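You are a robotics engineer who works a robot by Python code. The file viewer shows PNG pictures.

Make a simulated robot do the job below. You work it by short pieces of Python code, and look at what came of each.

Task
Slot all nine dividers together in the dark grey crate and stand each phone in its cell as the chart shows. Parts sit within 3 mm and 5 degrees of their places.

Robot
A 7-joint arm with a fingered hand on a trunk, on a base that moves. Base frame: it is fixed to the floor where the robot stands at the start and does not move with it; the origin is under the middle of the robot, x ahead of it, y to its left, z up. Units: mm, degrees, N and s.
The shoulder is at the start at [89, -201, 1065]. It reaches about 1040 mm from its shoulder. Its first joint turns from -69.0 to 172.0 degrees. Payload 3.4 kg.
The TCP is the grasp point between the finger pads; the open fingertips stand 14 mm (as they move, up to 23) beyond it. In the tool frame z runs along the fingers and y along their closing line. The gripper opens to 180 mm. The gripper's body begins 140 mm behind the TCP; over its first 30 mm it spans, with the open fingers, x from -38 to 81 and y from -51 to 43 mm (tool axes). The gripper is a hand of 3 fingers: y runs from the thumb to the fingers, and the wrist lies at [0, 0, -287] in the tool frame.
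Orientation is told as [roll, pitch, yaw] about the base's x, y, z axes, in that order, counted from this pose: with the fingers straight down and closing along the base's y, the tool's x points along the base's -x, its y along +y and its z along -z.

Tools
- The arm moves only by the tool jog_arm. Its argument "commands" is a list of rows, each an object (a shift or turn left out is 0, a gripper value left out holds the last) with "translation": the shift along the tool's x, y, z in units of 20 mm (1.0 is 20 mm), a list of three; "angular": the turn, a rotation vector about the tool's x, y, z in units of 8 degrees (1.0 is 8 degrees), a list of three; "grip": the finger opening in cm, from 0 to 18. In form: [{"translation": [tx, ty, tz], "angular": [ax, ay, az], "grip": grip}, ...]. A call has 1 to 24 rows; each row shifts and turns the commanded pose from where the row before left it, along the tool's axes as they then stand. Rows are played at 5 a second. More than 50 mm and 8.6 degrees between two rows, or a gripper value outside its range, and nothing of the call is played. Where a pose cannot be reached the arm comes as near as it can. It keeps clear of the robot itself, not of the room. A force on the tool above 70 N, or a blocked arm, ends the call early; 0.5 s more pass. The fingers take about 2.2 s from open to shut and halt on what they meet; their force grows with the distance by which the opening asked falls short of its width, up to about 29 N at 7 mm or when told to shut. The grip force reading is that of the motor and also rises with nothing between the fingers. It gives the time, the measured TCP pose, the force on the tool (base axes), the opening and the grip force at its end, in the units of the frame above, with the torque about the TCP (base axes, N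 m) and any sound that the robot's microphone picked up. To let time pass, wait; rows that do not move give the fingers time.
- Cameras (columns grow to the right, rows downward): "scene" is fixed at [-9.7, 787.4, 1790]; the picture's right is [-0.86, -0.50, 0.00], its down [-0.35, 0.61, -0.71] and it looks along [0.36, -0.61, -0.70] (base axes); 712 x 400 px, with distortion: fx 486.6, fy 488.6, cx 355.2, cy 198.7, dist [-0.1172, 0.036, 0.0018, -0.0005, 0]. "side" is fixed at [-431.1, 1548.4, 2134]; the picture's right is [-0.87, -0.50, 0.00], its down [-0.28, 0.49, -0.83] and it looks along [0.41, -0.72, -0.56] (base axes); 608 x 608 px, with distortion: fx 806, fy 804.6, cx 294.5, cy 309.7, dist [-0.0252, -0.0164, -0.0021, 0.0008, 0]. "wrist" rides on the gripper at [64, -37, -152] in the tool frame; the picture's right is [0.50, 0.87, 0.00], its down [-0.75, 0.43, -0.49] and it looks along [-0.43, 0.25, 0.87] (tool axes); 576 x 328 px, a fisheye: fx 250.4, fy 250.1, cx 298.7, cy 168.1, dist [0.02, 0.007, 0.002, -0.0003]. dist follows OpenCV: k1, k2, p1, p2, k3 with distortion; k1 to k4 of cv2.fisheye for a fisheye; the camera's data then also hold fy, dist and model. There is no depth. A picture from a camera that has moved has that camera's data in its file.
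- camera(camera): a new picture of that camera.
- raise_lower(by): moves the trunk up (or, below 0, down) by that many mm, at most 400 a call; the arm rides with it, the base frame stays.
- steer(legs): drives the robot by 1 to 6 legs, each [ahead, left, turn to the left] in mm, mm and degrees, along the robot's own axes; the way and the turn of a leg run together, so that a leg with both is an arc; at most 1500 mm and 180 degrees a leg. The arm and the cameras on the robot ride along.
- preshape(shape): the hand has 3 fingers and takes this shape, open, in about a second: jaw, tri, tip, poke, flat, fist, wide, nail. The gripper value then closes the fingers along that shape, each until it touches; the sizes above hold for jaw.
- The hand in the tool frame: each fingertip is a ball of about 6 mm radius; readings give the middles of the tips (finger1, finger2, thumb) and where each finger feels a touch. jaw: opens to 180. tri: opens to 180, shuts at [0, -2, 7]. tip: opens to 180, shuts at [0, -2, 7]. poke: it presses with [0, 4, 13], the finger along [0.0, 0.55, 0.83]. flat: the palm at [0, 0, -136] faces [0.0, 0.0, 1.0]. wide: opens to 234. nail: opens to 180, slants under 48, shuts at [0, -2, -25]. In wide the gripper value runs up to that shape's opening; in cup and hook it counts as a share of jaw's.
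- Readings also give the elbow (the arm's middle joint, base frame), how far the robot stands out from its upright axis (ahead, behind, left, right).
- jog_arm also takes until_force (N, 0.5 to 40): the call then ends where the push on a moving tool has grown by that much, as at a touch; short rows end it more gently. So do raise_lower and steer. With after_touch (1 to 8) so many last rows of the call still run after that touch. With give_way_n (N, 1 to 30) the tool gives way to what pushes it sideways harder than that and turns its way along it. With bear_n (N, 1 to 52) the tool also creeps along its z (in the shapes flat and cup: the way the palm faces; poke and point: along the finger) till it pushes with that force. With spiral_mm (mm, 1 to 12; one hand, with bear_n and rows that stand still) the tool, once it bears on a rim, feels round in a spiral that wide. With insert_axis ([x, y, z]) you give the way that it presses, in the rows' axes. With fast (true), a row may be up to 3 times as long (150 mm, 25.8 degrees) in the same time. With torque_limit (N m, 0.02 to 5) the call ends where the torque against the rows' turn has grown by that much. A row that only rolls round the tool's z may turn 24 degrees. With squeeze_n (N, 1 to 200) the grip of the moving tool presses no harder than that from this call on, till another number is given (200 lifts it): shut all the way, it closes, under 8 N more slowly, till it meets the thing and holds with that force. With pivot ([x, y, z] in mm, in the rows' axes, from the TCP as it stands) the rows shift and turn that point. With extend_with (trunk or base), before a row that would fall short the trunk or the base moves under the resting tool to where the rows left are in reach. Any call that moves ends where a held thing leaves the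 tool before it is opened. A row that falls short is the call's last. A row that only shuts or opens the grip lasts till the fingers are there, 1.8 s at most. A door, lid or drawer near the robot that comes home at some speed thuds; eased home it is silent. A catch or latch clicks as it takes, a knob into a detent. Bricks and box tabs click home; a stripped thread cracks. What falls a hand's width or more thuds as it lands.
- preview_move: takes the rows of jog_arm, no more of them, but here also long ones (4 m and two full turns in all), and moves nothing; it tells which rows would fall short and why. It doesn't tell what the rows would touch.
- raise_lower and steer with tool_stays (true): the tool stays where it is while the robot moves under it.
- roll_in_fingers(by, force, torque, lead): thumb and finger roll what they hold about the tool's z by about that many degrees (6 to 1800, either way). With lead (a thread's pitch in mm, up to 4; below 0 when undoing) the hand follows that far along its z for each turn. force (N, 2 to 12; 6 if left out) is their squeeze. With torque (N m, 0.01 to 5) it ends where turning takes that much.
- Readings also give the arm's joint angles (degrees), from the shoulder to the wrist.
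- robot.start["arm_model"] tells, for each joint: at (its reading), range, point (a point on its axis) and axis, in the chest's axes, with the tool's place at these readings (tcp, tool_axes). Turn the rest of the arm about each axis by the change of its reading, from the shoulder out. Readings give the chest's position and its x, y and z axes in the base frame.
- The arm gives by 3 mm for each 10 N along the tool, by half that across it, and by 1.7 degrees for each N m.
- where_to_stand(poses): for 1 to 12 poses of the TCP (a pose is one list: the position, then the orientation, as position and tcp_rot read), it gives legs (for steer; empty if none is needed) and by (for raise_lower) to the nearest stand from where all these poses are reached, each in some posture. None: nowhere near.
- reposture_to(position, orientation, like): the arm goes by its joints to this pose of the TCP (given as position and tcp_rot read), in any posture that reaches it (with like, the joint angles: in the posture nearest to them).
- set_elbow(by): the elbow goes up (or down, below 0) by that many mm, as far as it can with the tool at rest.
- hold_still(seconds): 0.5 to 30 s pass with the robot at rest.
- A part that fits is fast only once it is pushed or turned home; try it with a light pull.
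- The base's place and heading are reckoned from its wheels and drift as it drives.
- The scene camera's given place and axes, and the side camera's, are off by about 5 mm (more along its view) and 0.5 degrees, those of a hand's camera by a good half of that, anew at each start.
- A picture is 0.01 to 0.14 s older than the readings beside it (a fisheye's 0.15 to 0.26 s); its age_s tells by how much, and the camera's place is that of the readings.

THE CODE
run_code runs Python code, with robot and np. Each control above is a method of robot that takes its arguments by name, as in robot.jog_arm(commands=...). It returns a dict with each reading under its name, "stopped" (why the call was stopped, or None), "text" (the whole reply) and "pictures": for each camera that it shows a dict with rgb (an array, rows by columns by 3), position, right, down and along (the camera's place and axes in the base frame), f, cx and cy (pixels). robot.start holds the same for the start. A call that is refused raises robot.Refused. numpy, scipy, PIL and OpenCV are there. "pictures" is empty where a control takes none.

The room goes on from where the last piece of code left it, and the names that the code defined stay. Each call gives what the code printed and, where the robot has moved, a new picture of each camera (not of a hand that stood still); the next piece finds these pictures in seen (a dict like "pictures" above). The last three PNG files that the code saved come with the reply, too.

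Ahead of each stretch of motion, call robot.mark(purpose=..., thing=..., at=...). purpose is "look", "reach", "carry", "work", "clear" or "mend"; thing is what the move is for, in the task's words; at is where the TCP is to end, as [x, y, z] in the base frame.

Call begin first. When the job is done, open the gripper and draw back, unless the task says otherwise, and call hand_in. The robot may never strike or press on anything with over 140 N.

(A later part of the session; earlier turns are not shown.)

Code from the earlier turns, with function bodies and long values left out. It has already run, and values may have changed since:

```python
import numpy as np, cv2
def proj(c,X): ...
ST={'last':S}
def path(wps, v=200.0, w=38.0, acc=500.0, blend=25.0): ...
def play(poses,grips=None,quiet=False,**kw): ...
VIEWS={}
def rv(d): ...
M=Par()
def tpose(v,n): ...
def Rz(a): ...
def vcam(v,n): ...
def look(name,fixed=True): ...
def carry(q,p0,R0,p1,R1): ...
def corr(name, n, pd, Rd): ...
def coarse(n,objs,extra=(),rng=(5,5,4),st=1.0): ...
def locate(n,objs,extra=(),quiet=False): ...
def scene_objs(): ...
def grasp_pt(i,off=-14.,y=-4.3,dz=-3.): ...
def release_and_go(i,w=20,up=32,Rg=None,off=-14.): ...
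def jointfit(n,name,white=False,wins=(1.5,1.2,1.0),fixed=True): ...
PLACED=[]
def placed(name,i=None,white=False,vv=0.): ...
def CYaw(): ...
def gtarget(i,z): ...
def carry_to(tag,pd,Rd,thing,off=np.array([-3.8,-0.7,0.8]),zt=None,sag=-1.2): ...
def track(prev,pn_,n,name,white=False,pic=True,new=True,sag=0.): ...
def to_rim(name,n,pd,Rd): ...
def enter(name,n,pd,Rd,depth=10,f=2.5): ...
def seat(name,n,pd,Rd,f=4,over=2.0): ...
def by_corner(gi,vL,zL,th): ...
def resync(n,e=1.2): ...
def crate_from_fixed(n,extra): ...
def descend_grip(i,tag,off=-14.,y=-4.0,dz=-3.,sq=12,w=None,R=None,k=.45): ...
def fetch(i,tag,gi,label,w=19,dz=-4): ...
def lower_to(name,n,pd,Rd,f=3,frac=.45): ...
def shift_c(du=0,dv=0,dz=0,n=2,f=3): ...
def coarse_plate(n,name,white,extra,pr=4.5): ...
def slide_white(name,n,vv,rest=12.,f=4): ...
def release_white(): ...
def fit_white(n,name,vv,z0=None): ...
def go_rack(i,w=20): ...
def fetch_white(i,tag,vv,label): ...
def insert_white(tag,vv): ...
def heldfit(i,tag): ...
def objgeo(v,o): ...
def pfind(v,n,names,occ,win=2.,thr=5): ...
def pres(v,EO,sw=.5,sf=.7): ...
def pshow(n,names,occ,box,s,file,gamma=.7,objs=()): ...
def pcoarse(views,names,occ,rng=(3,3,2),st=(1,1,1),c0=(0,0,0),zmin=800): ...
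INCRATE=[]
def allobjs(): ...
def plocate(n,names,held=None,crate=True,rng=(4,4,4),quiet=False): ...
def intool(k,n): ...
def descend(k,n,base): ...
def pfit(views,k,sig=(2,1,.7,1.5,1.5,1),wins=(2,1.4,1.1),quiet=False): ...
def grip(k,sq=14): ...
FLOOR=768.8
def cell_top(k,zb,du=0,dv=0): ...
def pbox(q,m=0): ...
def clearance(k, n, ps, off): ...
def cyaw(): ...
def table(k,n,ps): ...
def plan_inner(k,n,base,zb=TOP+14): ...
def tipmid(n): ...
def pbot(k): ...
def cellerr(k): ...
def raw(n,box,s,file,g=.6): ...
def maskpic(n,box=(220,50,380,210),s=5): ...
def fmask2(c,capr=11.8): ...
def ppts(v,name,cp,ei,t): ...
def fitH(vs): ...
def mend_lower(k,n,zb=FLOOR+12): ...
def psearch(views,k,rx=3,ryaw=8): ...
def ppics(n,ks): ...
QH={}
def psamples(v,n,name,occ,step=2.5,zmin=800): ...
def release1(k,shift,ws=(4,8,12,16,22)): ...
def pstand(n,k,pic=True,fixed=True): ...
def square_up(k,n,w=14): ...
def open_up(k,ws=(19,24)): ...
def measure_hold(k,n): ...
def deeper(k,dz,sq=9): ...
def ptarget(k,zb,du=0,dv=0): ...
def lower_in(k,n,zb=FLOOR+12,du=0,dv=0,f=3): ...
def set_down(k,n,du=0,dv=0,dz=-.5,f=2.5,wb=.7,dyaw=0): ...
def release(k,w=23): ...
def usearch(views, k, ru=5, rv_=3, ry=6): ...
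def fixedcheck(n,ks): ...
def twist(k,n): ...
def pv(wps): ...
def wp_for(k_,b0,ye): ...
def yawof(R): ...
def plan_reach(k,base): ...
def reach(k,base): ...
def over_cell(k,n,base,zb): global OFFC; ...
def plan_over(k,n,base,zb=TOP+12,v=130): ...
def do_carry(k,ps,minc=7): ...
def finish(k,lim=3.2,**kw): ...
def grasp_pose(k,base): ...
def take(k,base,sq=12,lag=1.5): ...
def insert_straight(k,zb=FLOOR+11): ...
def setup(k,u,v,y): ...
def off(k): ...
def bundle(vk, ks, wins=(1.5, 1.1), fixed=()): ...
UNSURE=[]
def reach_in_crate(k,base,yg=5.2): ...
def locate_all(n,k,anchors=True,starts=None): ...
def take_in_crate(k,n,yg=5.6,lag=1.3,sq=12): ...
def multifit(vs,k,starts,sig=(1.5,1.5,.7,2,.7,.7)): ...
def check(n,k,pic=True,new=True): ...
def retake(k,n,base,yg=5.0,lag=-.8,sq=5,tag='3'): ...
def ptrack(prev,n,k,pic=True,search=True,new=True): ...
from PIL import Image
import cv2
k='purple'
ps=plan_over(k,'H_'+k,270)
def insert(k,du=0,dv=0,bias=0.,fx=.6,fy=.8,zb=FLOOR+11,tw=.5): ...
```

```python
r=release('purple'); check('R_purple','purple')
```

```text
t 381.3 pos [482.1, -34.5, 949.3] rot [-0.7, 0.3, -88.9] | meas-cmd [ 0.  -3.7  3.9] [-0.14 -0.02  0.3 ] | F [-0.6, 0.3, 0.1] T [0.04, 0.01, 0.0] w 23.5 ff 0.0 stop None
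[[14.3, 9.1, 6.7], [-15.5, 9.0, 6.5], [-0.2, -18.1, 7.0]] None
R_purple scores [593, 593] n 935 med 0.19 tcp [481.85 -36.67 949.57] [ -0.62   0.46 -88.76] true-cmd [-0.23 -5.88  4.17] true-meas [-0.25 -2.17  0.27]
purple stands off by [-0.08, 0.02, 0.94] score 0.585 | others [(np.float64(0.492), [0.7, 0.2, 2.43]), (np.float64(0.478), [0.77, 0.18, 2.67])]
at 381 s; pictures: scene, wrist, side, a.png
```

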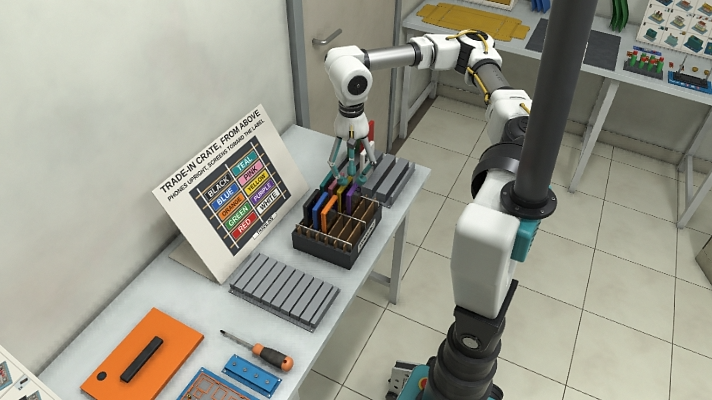

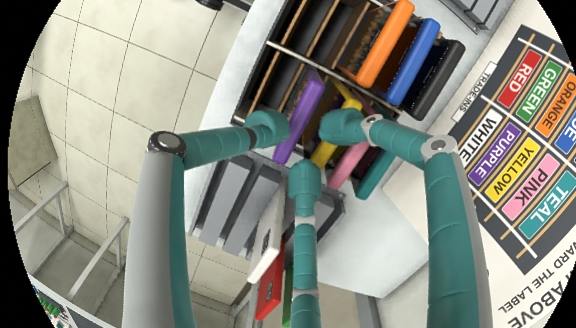

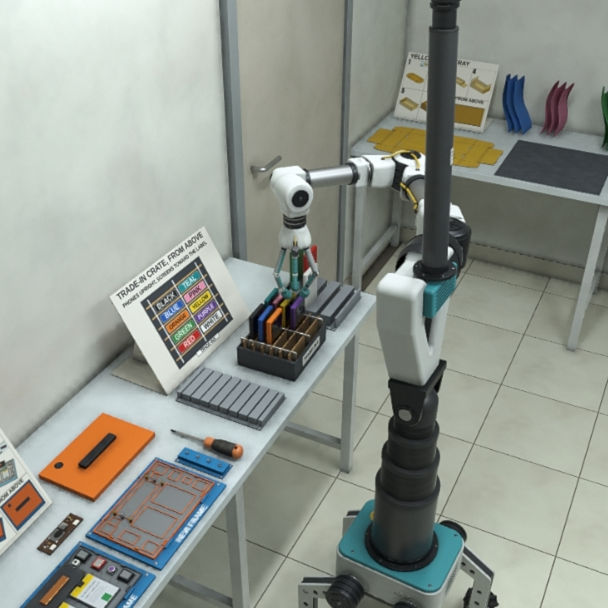

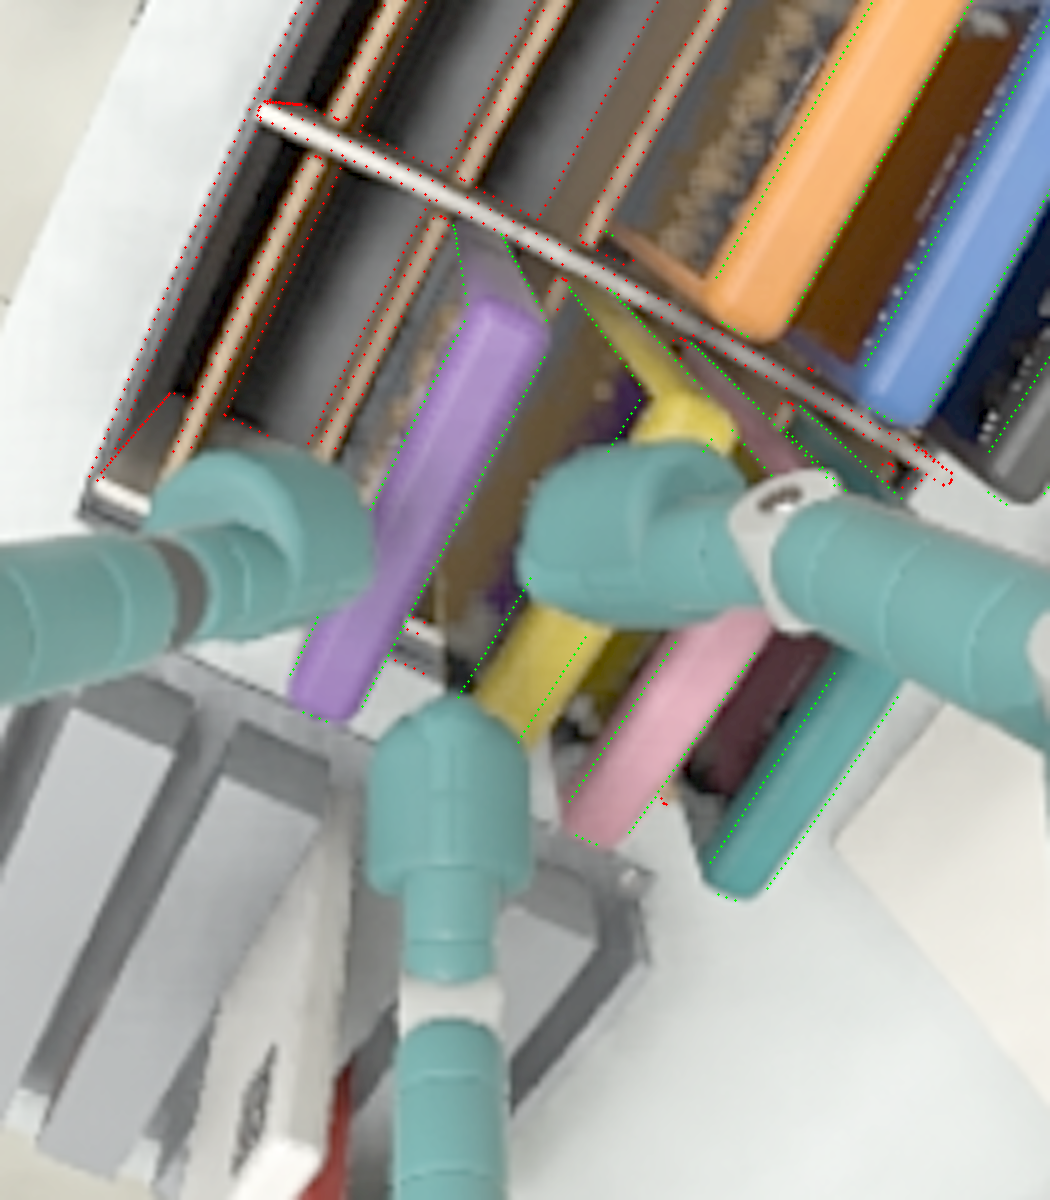

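```python
look('R2_purple'); 
old={k:M.v[k].copy() for k in INCRATE}
check('R2_purple','yellow',new=False)
```

```text
R2_purple scores [615, 614] n 971 med 0.19 tcp [481.86 -36.58 949.52] [ -0.63   0.44 -88.76] true-cmd [-0.21 -5.79  4.12] true-meas [-0.24 -2.08  0.22]
yellow stands off by [0.03, 1.65, -1.29] score 0.489 | others [(np.float64(0.454), [2.07, 1.07, -0.15]), (np.float64(0.448), [2.03, 1.06, -0.24])]
at 381 s; pictures: a.png
```

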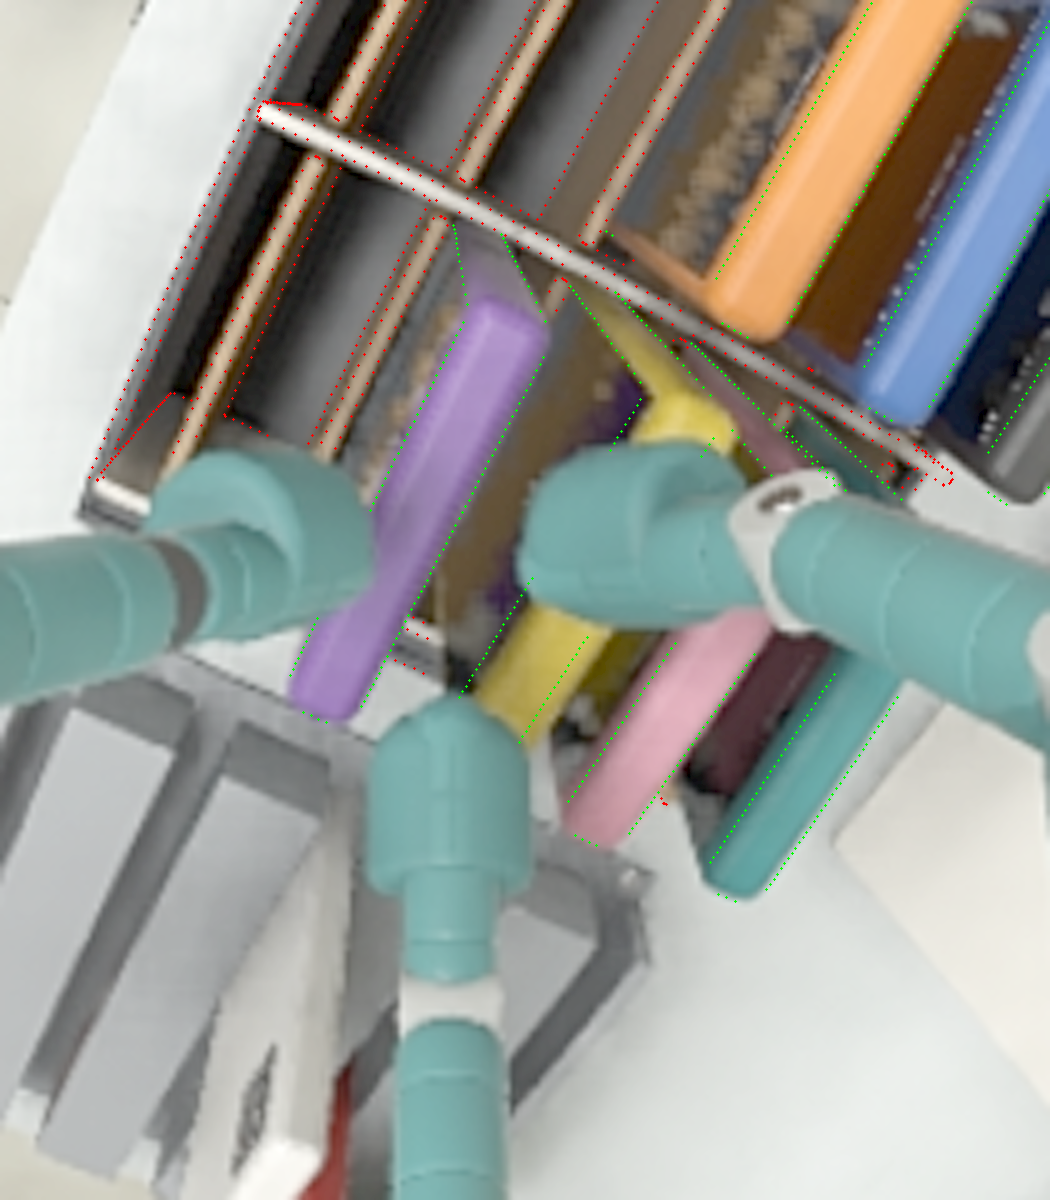

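```python
k='yellow'; M.v[k]=old[k].copy()
for n in ['R_purple','R2_purple']:
    M.v[k]=old[k].copy()
    multifit([n,'sc'+n,'sd'+n],k,[(0,0,0,0,0,0),(3,0,0,0,0,1.1),(2,0,0,0,0,0),(3,0,0,0,0,0),(2,0,0,1,0,.7),(4,0,0,0,0,1.5)],sig=(2,1.5,.4,2,.1,1.))
pshow('R2_purple',INCRATE,allobjs(),(270,50,400,200),7,'a.png',.55,objs=[('crate',)]+PLACED)
```

```text
1.094 [501.97 -31.12 921.98   3.47  -0.    -0.01] [  0.22   1.62 767.98] [  0.2    1.62 921.98] -1.1
1.676 [504.51 -31.34 922.03   4.99   0.04   0.76] [  0.66   1.29 768.05] [  2.71   1.2  922.03] 0.42
1.673 [503.93 -31.51 922.26   4.15   0.01   0.44] [  0.92   1.12 768.26] [  2.11   1.08 922.26] -0.42
1.677 [504.51 -31.41 922.04   4.99   0.02   0.58] [  1.13   1.16 768.05] [  2.7    1.13 922.04] 0.42
1.683 [504.   -31.47 922.27   4.23   0.01   0.56] [  0.7    1.15 768.27] [  2.19   1.11 922.27] -0.34
1.642 [505.25 -31.74 921.89   3.37   0.07   1.5 ] [ -0.6    1.02 767.95] [  3.42   0.75 921.89] -1.2
1.098 [501.98 -31.05 921.97   3.43  -0.01   0.2 ] [ -0.33   1.68 767.97] [  0.21   1.69 921.97] -1.14
1.656 [504.54 -31.26 922.02   5.04   0.04   0.89] [  0.36   1.37 768.04] [  2.74   1.28 922.02] 0.47
1.667 [503.93 -31.44 922.25   4.15   0.     0.49] [  0.81   1.17 768.26] [  2.12   1.15 922.25] -0.42
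1.669 [504.53 -31.34 922.03   5.04   0.02   0.65] [  0.97   1.23 768.04] [  2.73   1.2  922.03] 0.47
1.676 [504.01 -31.41 922.26   4.25   0.01   0.6 ] [  0.58   1.2  768.27] [  2.2    1.17 922.26] -0.32
1.631 [505.3  -31.67 921.87   3.41   0.07   1.6 ] [ -0.81   1.08 767.93] [  3.47   0.81 921.87] -1.16
at 381 s; pictures: a.png
```

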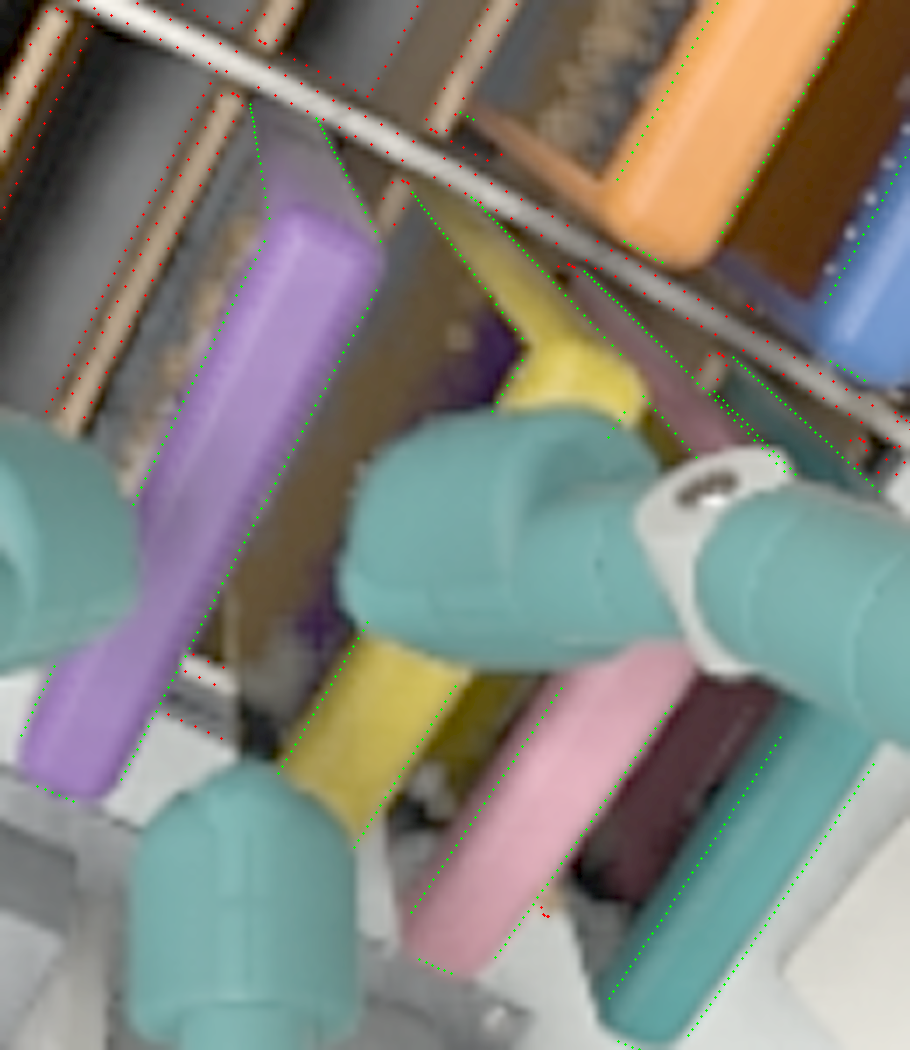

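```python
ims=[]
for f in('sc','sd'):
    row=[]
    for n in['A_purple','C_purple','E_purple','F_purple','R2_purple']:
        u=proj(vcam(M.v,f+n),old['yellow'][:3]+[0,30,-40])[0].astype(int); c=VIEWS[f+n]['rgb'][u[1]-26:u[1]+26,u[0]-14:u[0]+14]
        row.append(cv2.resize((255*(c/255.)**.7).astype(np.uint8),None,fx=10,fy=10,interpolation=cv2.INTER_CUBIC))
    ims.append(np.hstack(row))
Image.fromarray(np.vstack(ims)).save('a.png')
```

```text
at 381 s; pictures: a.png
```

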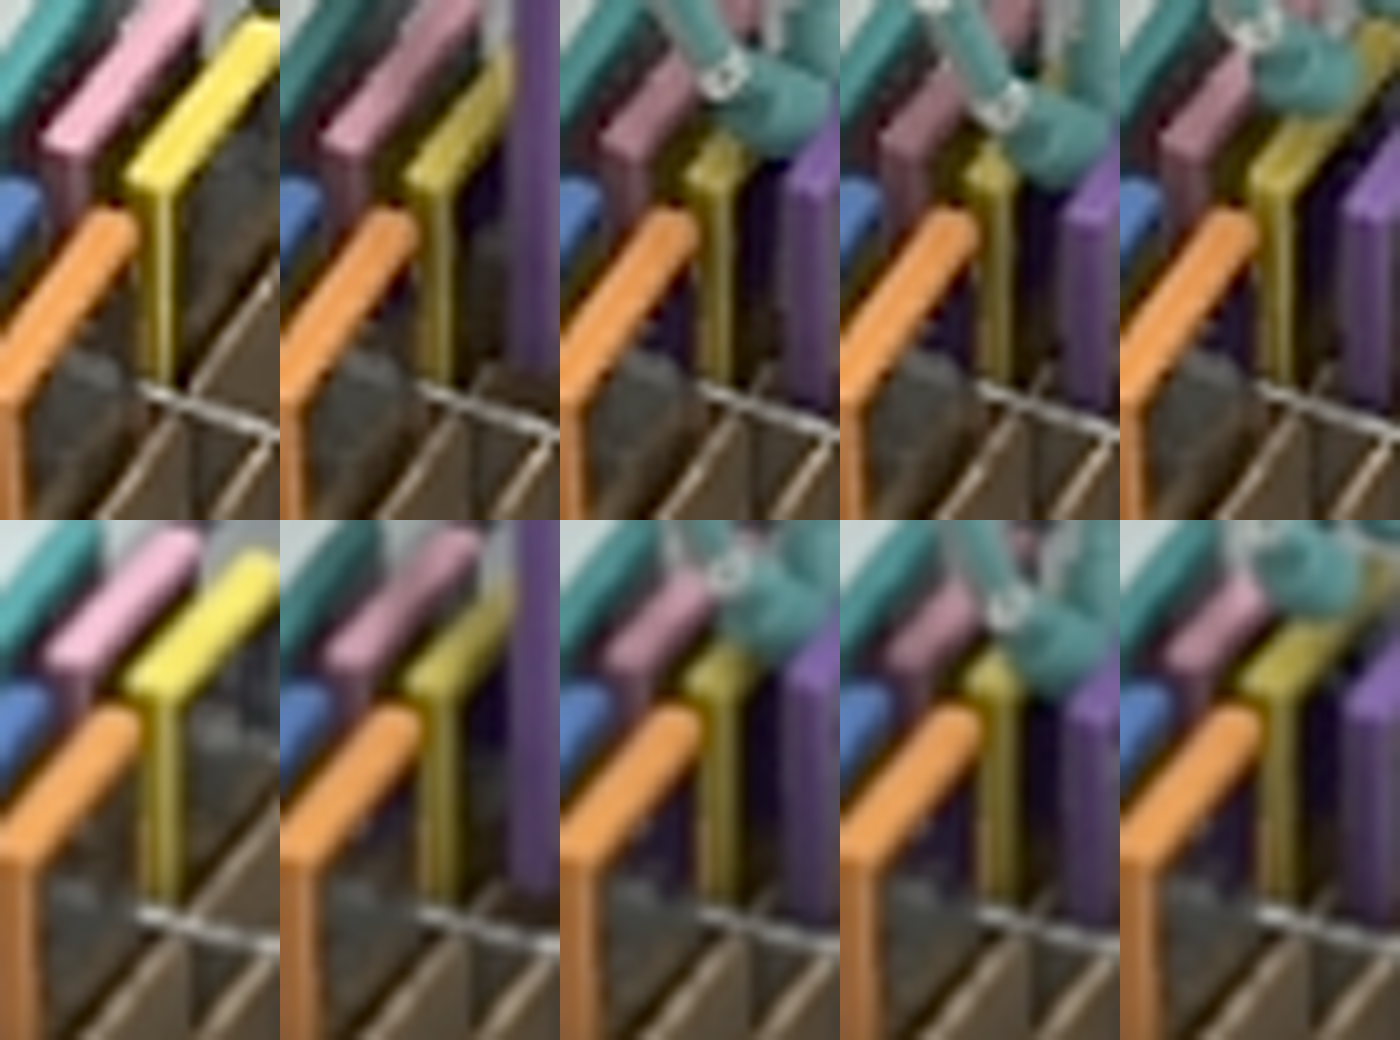

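```python
for n in['C_purple','E_purple','F_purple','R2_purple']:
    print(n); M.v['yellow']=old['yellow'].copy()
    sv=list(INCRATE); q=M.v['purple'].copy()
    if n in QH: pass
    if n!='R2_purple':
        M.v['purple']=carry(q,*tpose(M.v,'F_purple'),*tpose(M.v,n))
    fixedcheck(n,['yellow'])
    multifit([n],'yellow',[(0,0,0,0,0,0),(1.5,0,0,0,0,0),(3,0,0,0,0,0)],sig=(2,1.5,.3,2,.02,.02))
    M.v['purple']=q
M.v['yellow']=old['yellow'].copy()
pshow('C_purple',['yellow','pink','teal'],allobjs(),(290,60,400,180),8,'a.png',.55,objs=[('crate',)]+PLACED)
pshow('E_purple',['yellow','pink','teal'],allobjs(),(290,70,420,220),7,'b.png',.55,objs=[('crate',)]+PLACED)
```

```text
C_purple
yellow fixed cams: top off by [0.2 1.1] yaw -1.25
1.858 [502.21 -31.85 921.95   3.48   0.    -0.  ] [  0.38   0.88 767.95] [  0.38   0.88 921.95] -1.09
1.857 [502.28 -31.82 921.94   3.63   0.    -0.  ] [  0.45   0.9  767.94] [  0.45   0.9  921.94] -0.94
1.627 [504.17 -32.08 921.95   4.63   0.    -0.  ] [  2.32   0.49 767.95] [  2.31   0.49 921.95] 0.06
E_purple
yellow fixed cams: top off by [-0.1  1.2] yaw -1.37
1.57 [501.95 -31.67 921.96   3.77   0.    -0.  ] [  0.14   1.08 767.96] [  0.13   1.07 921.96] -0.8
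1.552 [502.32 -32.23 921.95   1.92   0.    -0.  ] [  0.46   0.5  767.95] [  0.45   0.49 921.95] -2.65
1.205 [504.06 -32.27 921.95   4.2    0.    -0.  ] [  2.2    0.32 767.95] [  2.19   0.31 921.95] -0.37
F_purple
yellow fixed cams: top off by [0.  1.2] yaw -1.38
1.712 [502.04 -31.84 921.95   3.37   0.    -0.  ] [  0.21   0.9  767.95] [  0.21   0.9  921.95] -1.2
1.712 [502.05 -31.85 921.93   3.36   0.    -0.  ] [  0.22   0.9  767.93] [  0.22   0.89 921.93] -1.21
1.314 [503.38 -31.79 921.95   5.21   0.    -0.  ] [  1.55   0.84 767.95] [  1.55   0.84 921.95] 0.64
R2_purple
yellow fixed cams: top off by [-0.1  1.2] yaw -1.49
1.101 [501.99 -31.1  921.95   3.42   0.    -0.  ] [  0.22   1.65 767.95] [  0.22   1.65 921.95] -1.15
1.659 [504.07 -31.6  922.06   4.16  -0.    -0.  ] [  2.26   0.97 768.06] [  2.25   0.97 922.06] -0.41
1.662 [504.5  -31.55 921.95   4.9   -0.    -0.  ] [  2.69   0.99 767.95] [  2.68   0.99 921.95] 0.33
at 381 s; pictures: a.png, b.png
```

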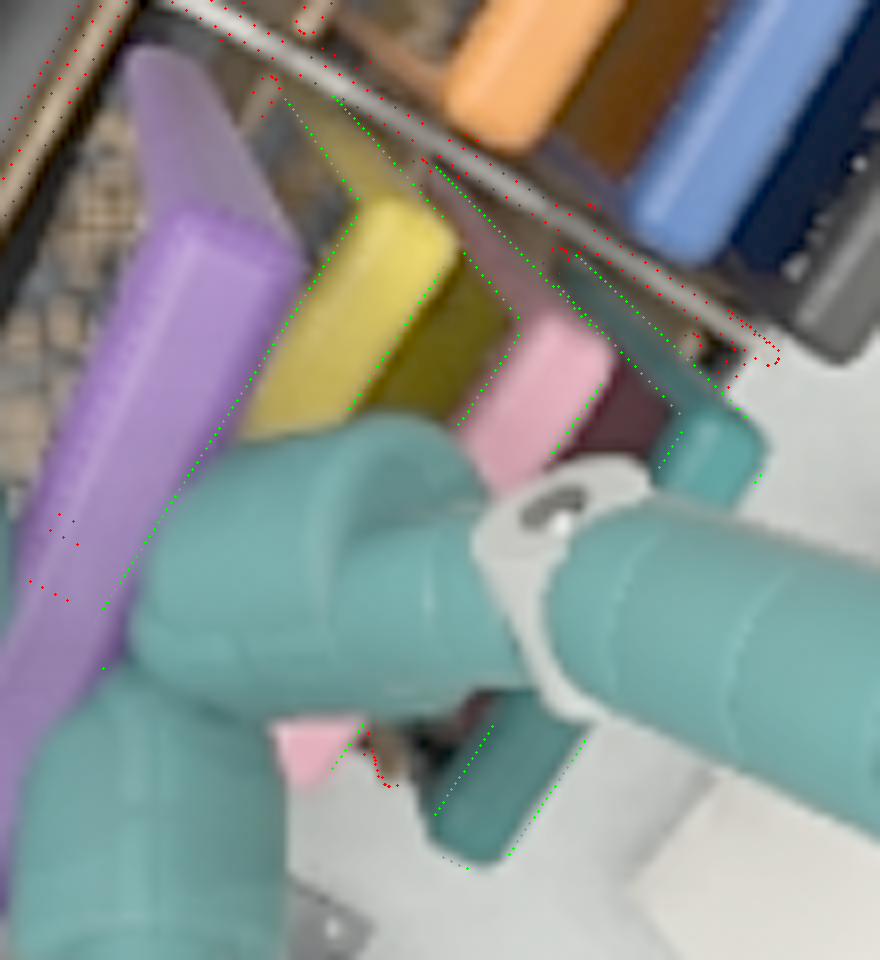

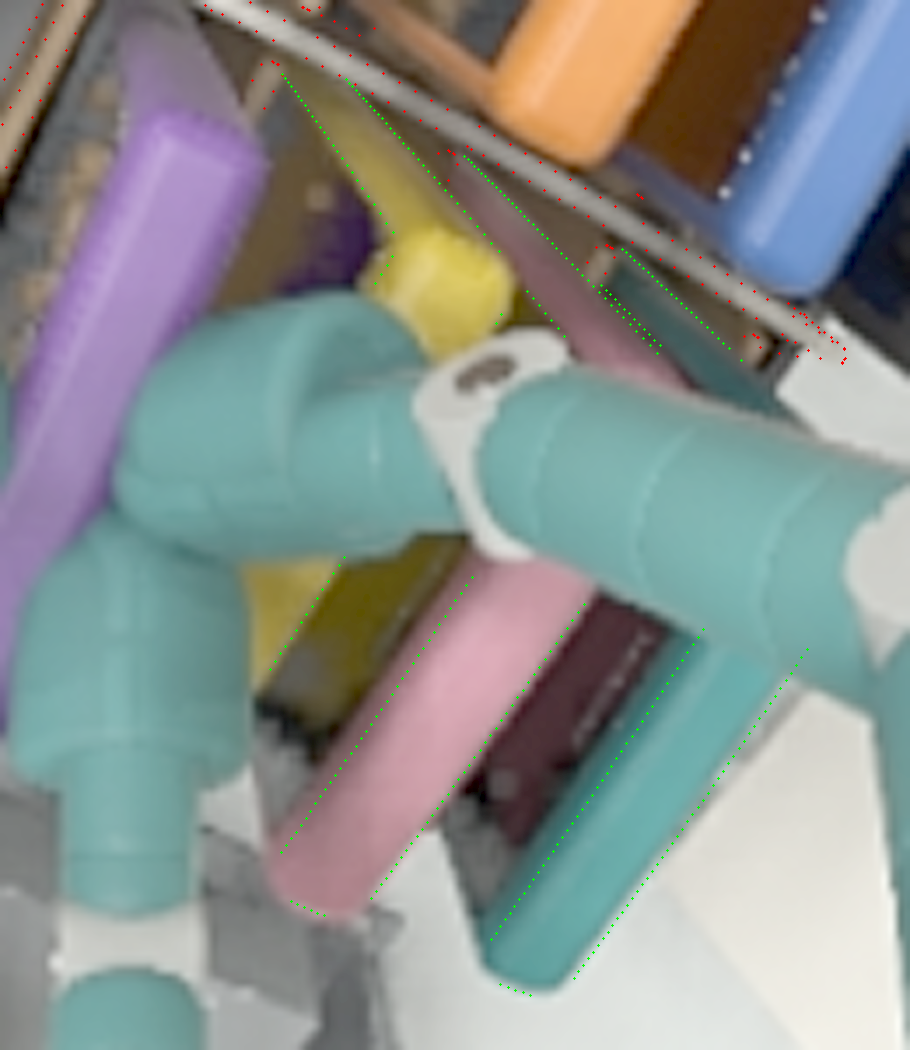

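```python
UNSURE[:]=['yellow']
r=reach('white',90)
```

```text
t 386.7 pos [521.8, -193.0, 958.0] rot [0.0, 0.2, 99.7] | meas-cmd [ 1.3 -2.1  4.6] [-0.2  -0.03  0.4 ] | F [0.4, -0.1, -0.3] T [0.0, -0.02, 0.0] w 34.2 ff 0.1 stop None
t 387.8 pos [520.9, -198.0, 944.2] rot [0.1, 0.1, 93.8] | meas-cmd [-0.9 -1.6  5. ] [-0.11  0.09  0.44] | F [-0.1, -1.0, 0.0] T [-0.01, -0.02, -0.03] w 34.2 ff 0.0 stop None
{'white': (85, 87, 0.25), 'red': (8, 8, 0.52), 'green': (6, 6, 0.58)} crate (533, 0.28)
A_white tcp [ 521.06 -201.43  944.38] [-0.1   0.1  93.82] true-cmd [-0.76 -4.99  5.22] [-0.09 -0.11  0.47] true-meas [ 0.16 -3.43  0.18]
white in tool [ 0.57 -6.14 24.23] [96.1, 73.0, -87.1, 101.0, -88.9, 94.9, 24.4]
at 388 s; pictures: scene, wrist, side, a.png
```

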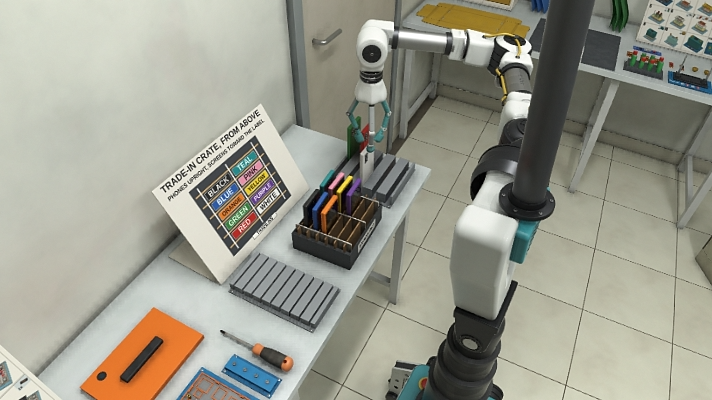

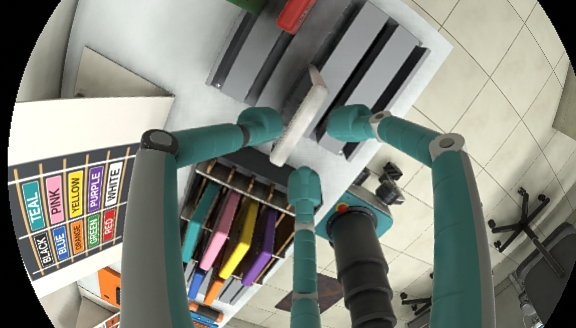

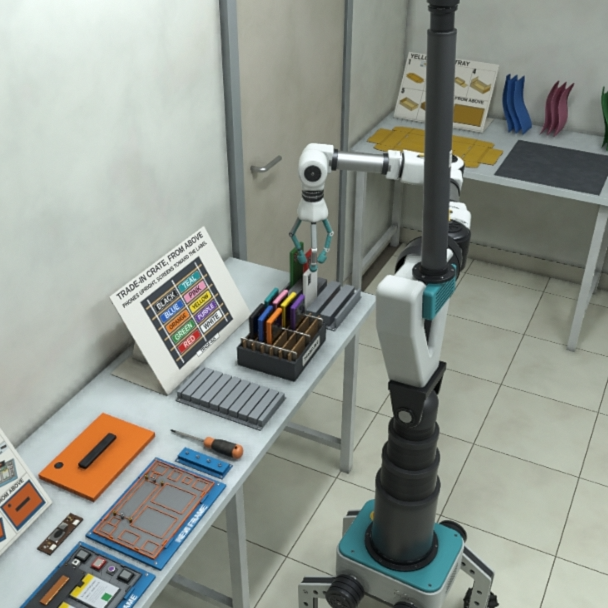

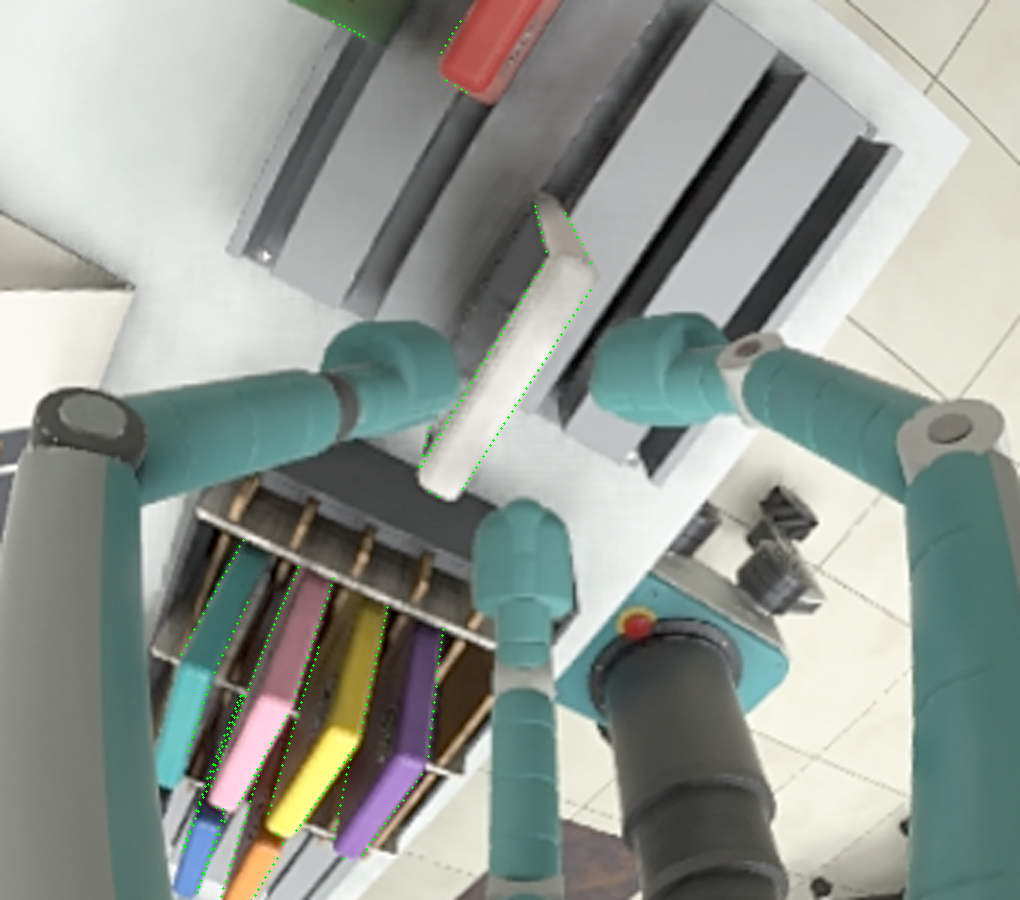

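```python
n='A_white'; keepv=M.v['v'+n].copy()
for k in['teal','pink','yellow','purple']:
    q=M.v[k].copy(); print(k,'was',off(k))
    multifit([n],k,[(0,0,0,0,0,0),(1.5,0,0,0,0,0),(3,0,0,0,0,0),(-1.5,0,0,0,0,0)],sig=(2,1.,.3,2,.02,.02)); M.v[k]=q
pshow(n,INCRATE,allobjs(),(175,150,300,305),7,'a.png',.6,objs=[('crate',)]+PLACED)
ims=[]
for f in('sc','sd'):
    row=[]
    for n in['A_purple','A_white']:
        u=proj(vcam(M.v,f+n),old['yellow'][:3]+[0,30,-40])[0].astype(int); c=VIEWS[f+n]['rgb'][u[1]-26:u[1]+26,u[0]-20:u[0]+20]
        row.append(cv2.resize((255*(c/255.)**.7).astype(np.uint8),None,fx=10,fy=10,interpolation=cv2.INTER_CUBIC))
    ims.append(np.hstack(row))
Image.fromarray(np.vstack(ims)).save('b.png')
```

```text
teal was [-1.19, -0.11, 2.19]
1.571 [554.59 -28.95 922.61   7.5   -0.     0.  ] [ -1.64  -0.41 768.61] [ -1.64  -0.41 922.61] 2.93
1.558 [554.65 -28.73 922.58   7.91   0.    -0.  ] [ -1.56  -0.19 768.58] [ -1.56  -0.19 922.58] 3.34
1.037 [557.31 -28.81 922.6    6.22  -0.    -0.  ] [  1.09  -0.48 768.6 ] [  1.09  -0.48 922.6 ] 1.65
1.638 [555.03 -29.04 922.6    6.86  -0.    -0.  ] [ -1.21  -0.53 768.6 ] [ -1.21  -0.53 922.6 ] 2.29
pink was [-1.17, -1.12, -0.97]
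2.107 [527.8  -31.51 922.03   2.81   0.    -0.  ] [ -1.3   -0.82 768.03] [ -1.31  -0.82 922.03] -1.76
2.106 [527.81 -31.54 922.04   2.81   0.    -0.  ] [ -1.3   -0.84 768.04] [ -1.31  -0.85 922.04] -1.76
1.664 [528.96 -31.8  922.     4.66   0.    -0.  ] [ -0.18  -1.2  768.  ] [ -0.18  -1.2  922.  ] 0.09
2.109 [527.78 -31.51 922.03   2.86   0.    -0.  ] [ -1.33  -0.81 768.03] [ -1.34  -0.82 922.03] -1.71
yellow was [0.02, 1.22, -1.36]
1.891 [501.59 -31.63 921.95   2.69   0.    -0.  ] [ -0.21   1.15 767.95] [ -0.22   1.14 921.95] -1.88
1.891 [501.6  -31.65 921.96   2.69   0.    -0.  ] [ -0.21   1.12 767.96] [ -0.22   1.12 921.96] -1.88
1.408 [503.89 -31.15 922.     2.26   0.    -0.01] [  2.12   1.44 768.  ] [  2.11   1.44 922.  ] -2.31
1.891 [501.58 -31.6  921.94   2.69   0.    -0.  ] [ -0.22   1.18 767.94] [ -0.23   1.18 921.94] -1.88
purple was [-0.08, 0.02, 0.94]
1.736 [ 475.08  -36.    922.48 -174.47    0.      0.  ] [  0.23  -1.1  768.48] [  0.23  -1.1  922.48] 0.96
1.553 [ 475.21  -32.88  922.91 -174.98   -0.     -0.  ] [  0.61   2.   768.91] [  0.61   2.   922.91] 0.45
1.472 [ 475.31  -32.06  923.01 -174.89   -0.      0.  ] [  0.78   2.81 769.01] [  0.77   2.81 923.01] 0.54
1.685 [ 472.96  -32.49  922.93 -174.22   -0.      0.  ] [ -1.6    2.57 768.93] [ -1.6    2.56 922.93] 1.21
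at 388 s; pictures: a.png, b.png
```

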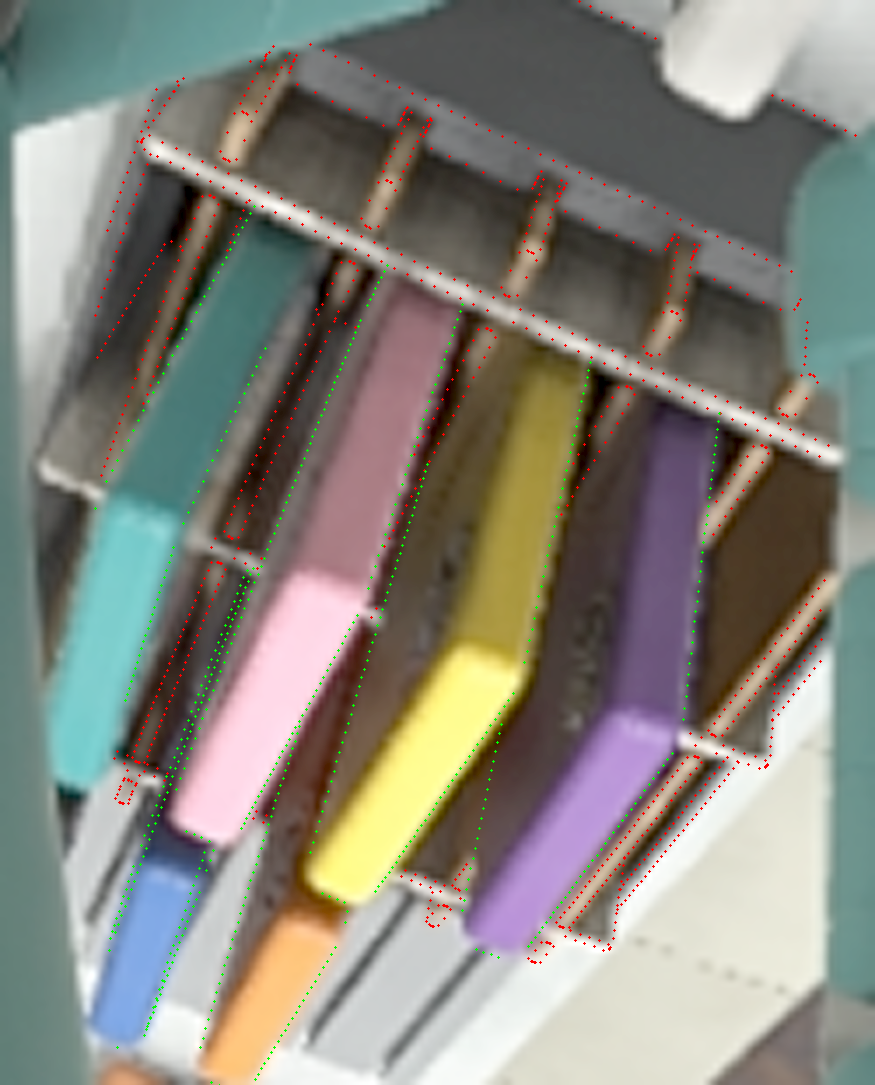

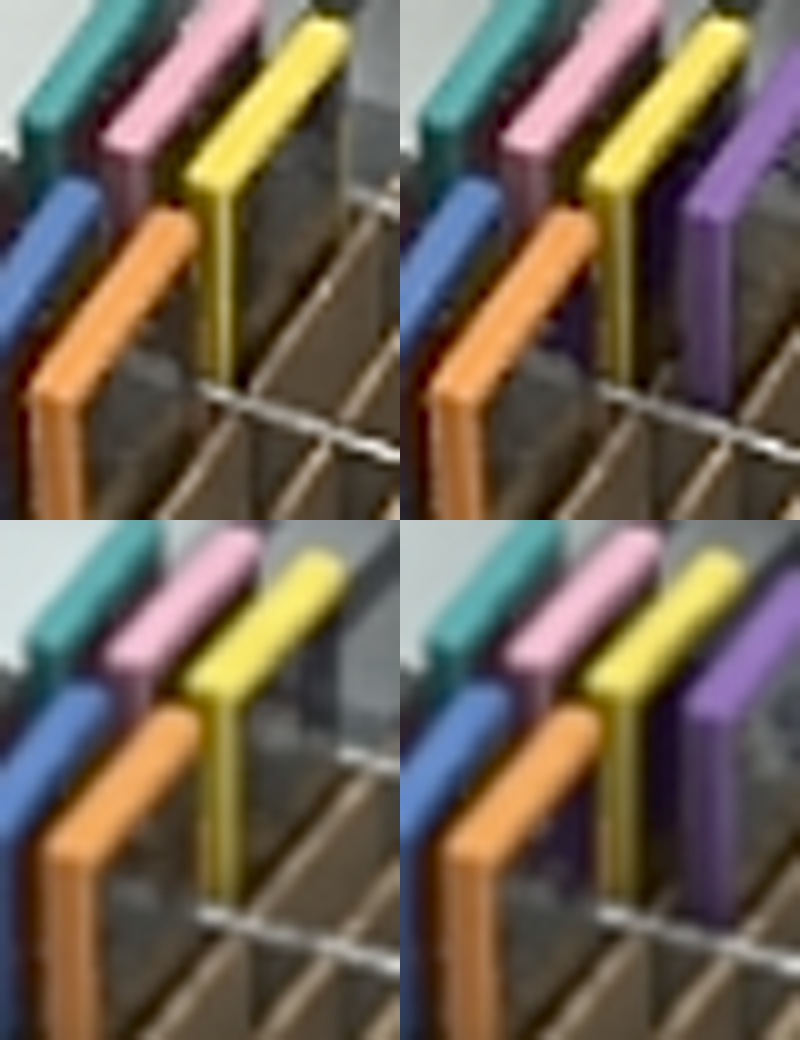

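```python
UNSURE[:]=[]
r=take('white',90,sq=10,lag=1.8)
```

```text
t 389.6 pos [520.6, -201.1, 920.7] rot [0.1, 0.2, 93.8] | meas-cmd [-1.3 -4.   4. ] [-0.21  0.09  0.44] | F [-0.3, -0.1, -0.8] T [0.02, 0.01, 0.0] w 34.2 ff 0.0 stop None
t 391.5 pos [521.7, -200.8, 920.3] rot [0.1, 0.1, 93.8] | meas-cmd [-0.2 -3.7  3.6] [-0.11  0.09  0.44] | F [0.7, 0.7, -0.3] T [0.0, 0.0, -0.01] w 14.8 ff 10.1 stop None
[[3.0, 5.8, 7.3], [-6.9, 5.1, 4.7], [-0.5, -15.0, 7.8]] [[2.7, 2.0, 6.2], [-6.1, 2.9, 5.3], [-0.1, -11.1, 7.3]]
{'red': (12, 12, 0.21), 'green': (6, 6, 0.69)} crate (463, 0.29)
H_white tcp [ 521.33 -203.32  919.61] [ 0.02  0.18 93.86] true-cmd [-0.53 -6.22  2.86] [-0.18  0.01  0.5 ] true-meas [-0.37 -2.52 -0.69]
top search [0.4 0.  0.  0.  0.  0. ]
white [ 527.37 -201.58  920.2     3.51    0.54    0.5 ] sd [0.09 0.22 0.32 0.14 0.27 0.25] {'H_white': (72, 76, 0.21), 'scH_white': (23, 24, 0.11), 'sdH_white': (23, 24, 0.09)}
in tool [-1.33 -6.15 -0.6 ]
at 391 s; pictures: scene, wrist, side, a.png
```

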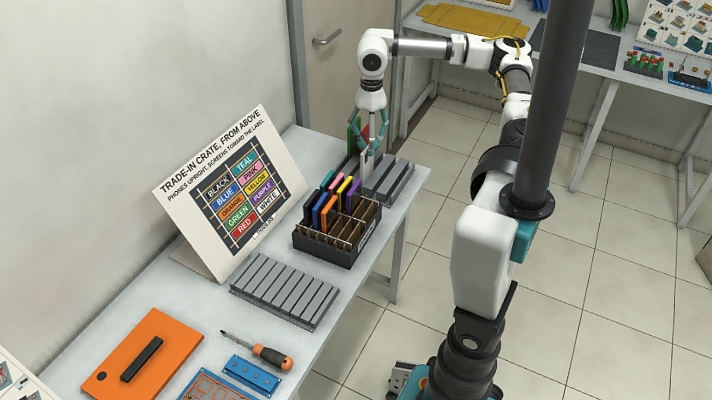

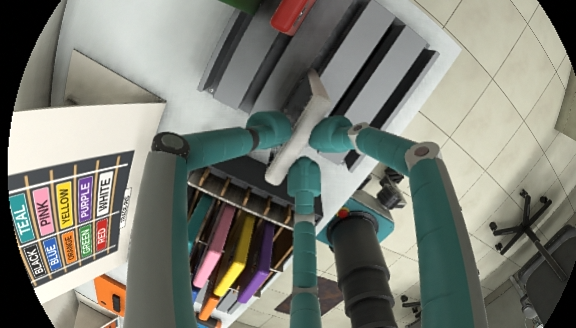

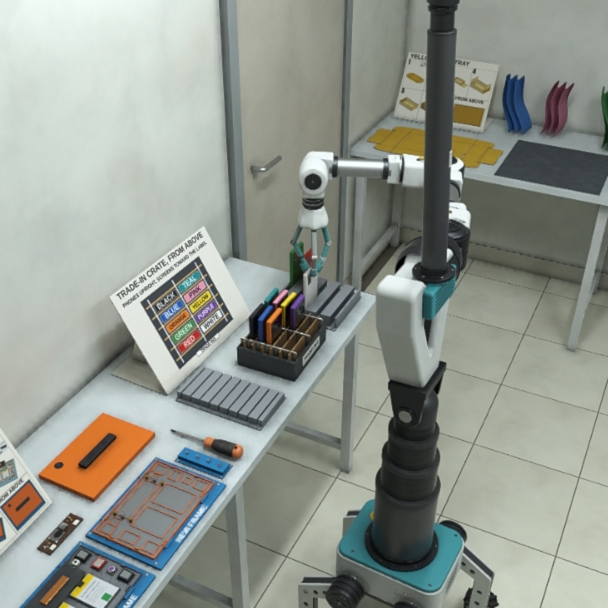

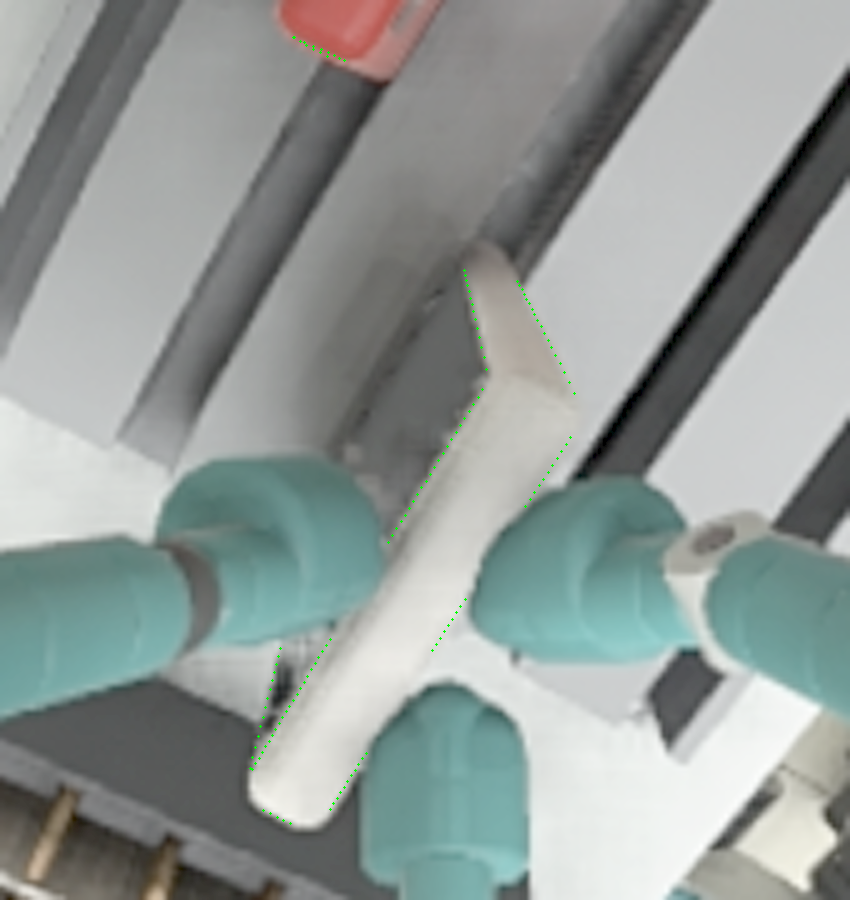

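```python
rr=robot.camera(camera='wrist'); print(rr['text'][:1500]); print({k:v for k,v in rr['pictures']['wrist'].items() if k!='rgb'})
measure_hold('white','H_white')
```

```text
taken
{'position': array([ 562.7, -261.3, 1072.7]), 'right': array([-0.8311, -0.5562,  0.0029]), 'down': array([-0.4833,  0.7246,  0.4913]), 'along': array([-0.2754,  0.4069, -0.871 ]), 'f': 250.4, 'cx': 298.7, 'cy': 168.1, 'fy': 250.1, 'dist': array([ 0.02  ,  0.007 ,  0.002 , -0.0003]), 'model': 'fisheye', 'age_s': 0.196}
{'red': (12, 12, 0.2), 'green': (6, 6, 0.83)} crate (459, 0.29)
H_white tcp [ 521.31 -203.33  919.8 ] [ 0.01  0.22 93.84] true-cmd [-0.55 -6.23  3.05] [-0.23  0.    0.49] true-meas [-0.39 -2.53 -0.5 ]
top search [-0.2  0.   0.   0.   0.   0. ]
white [ 527.35 -201.61  920.32    3.46    0.62    0.64] sd [0.09 0.22 0.32 0.14 0.27 0.25] {'H_white': (72, 76, 0.21), 'scH_white': (24, 25, 0.17), 'sdH_white': (23, 24, 0.06)}
in tool [-1.3  -6.15 -0.53]
at 391 s; pictures: a.png
```

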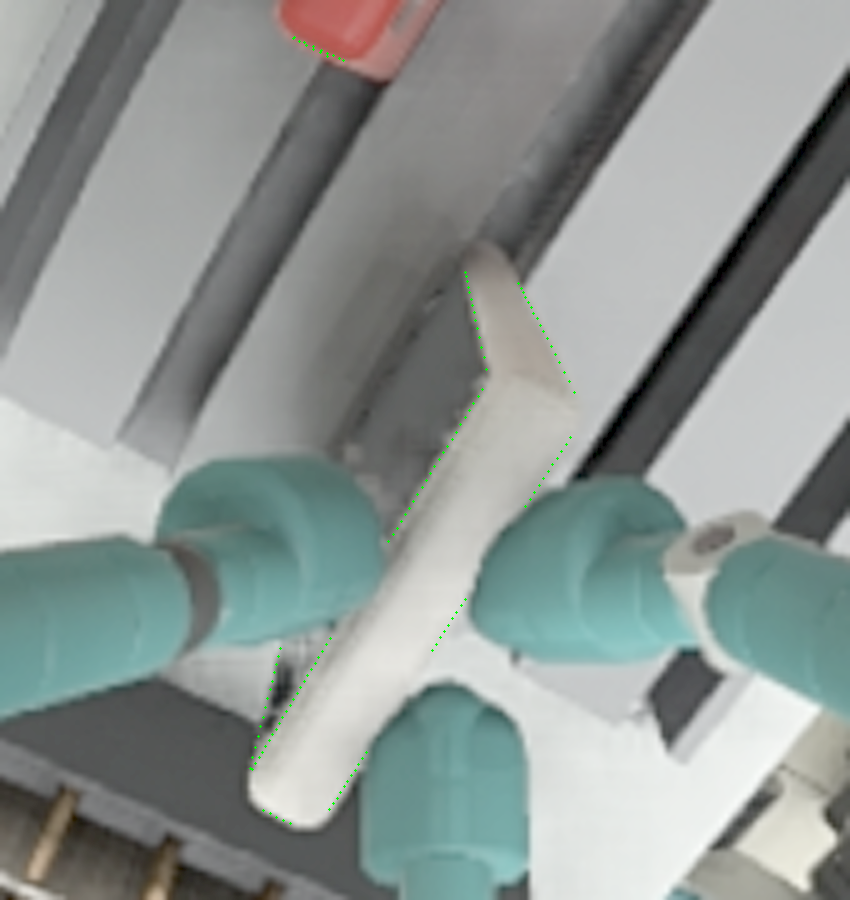

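```python
k='white'; ps=plan_over(k,'H_'+k,270); r=do_carry(k,ps)
```

```text
rows 35 clearance [10.6 10.9]
t 394.3 pos [512.2, -181.2, 1097.6] rot [0.0, -0.1, 115.7] | meas-cmd [-1.3 -4.5  6.1] [0.09 0.04 0.26] | F [0.4, 0.2, -2.1] T [-0.04, 0.01, -0.01] w 14.1 ff 10.0 stop None
t 399.7 pos [451.2, -32.6, 1013.7] rot [-0.2, -0.2, -86.4] | meas-cmd [-2.5 -2.   3.9] [-0.21  0.19  0.23] | F [-0.1, 0.4, -2.5] T [-0.01, -0.03, -0.03] w 13.0 ff 10.4 stop None
[[2.1, 4.5, 7.5], [-7.8, 3.8, 6.0], [-0.2, -15.9, 7.3]] [[2.5, 1.1, 6.8], [-7.3, 0.1, 5.8], [0.1, -12.6, 7.1]] [99.2, 59.2, -80.9, 117.4, -81.2, 101.3, -124.1]
C_white scores [491, 474] n 821 med 0.21 tcp [ 450.72  -35.97 1015.09] [  0.15  -0.09 -86.25] true-cmd [-2.93 -5.41  5.33] true-meas [-0.48 -3.37  1.39]
top search [-0.6  0.   0.  -6.   0.   0. ]
fits [(0.676, [-0.1, -0.1]), (0.65, [-2.0, 1.8]), (0.581, [-0.0, -2.6]), (0.575, [-2.9, 1.6]), (0.514, [1.2, -3.1]), (0.5, [0.5, -7.6]), (0.432, [-2.7, -1.8])]
change in hand [-0.7  -0.92  0.1  -5.64 -1.52  0.72] in tool [-2.18 -7.46 -0.63] twist -6.0 tilt [-0.58  1.49] | cell error bottom, top, yaw [ -0.13  -0.12 861.77] [  -4.3    -1.19 1015.71] -6.84
at 400 s; pictures: scene, wrist, side, a.png, b.png
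```

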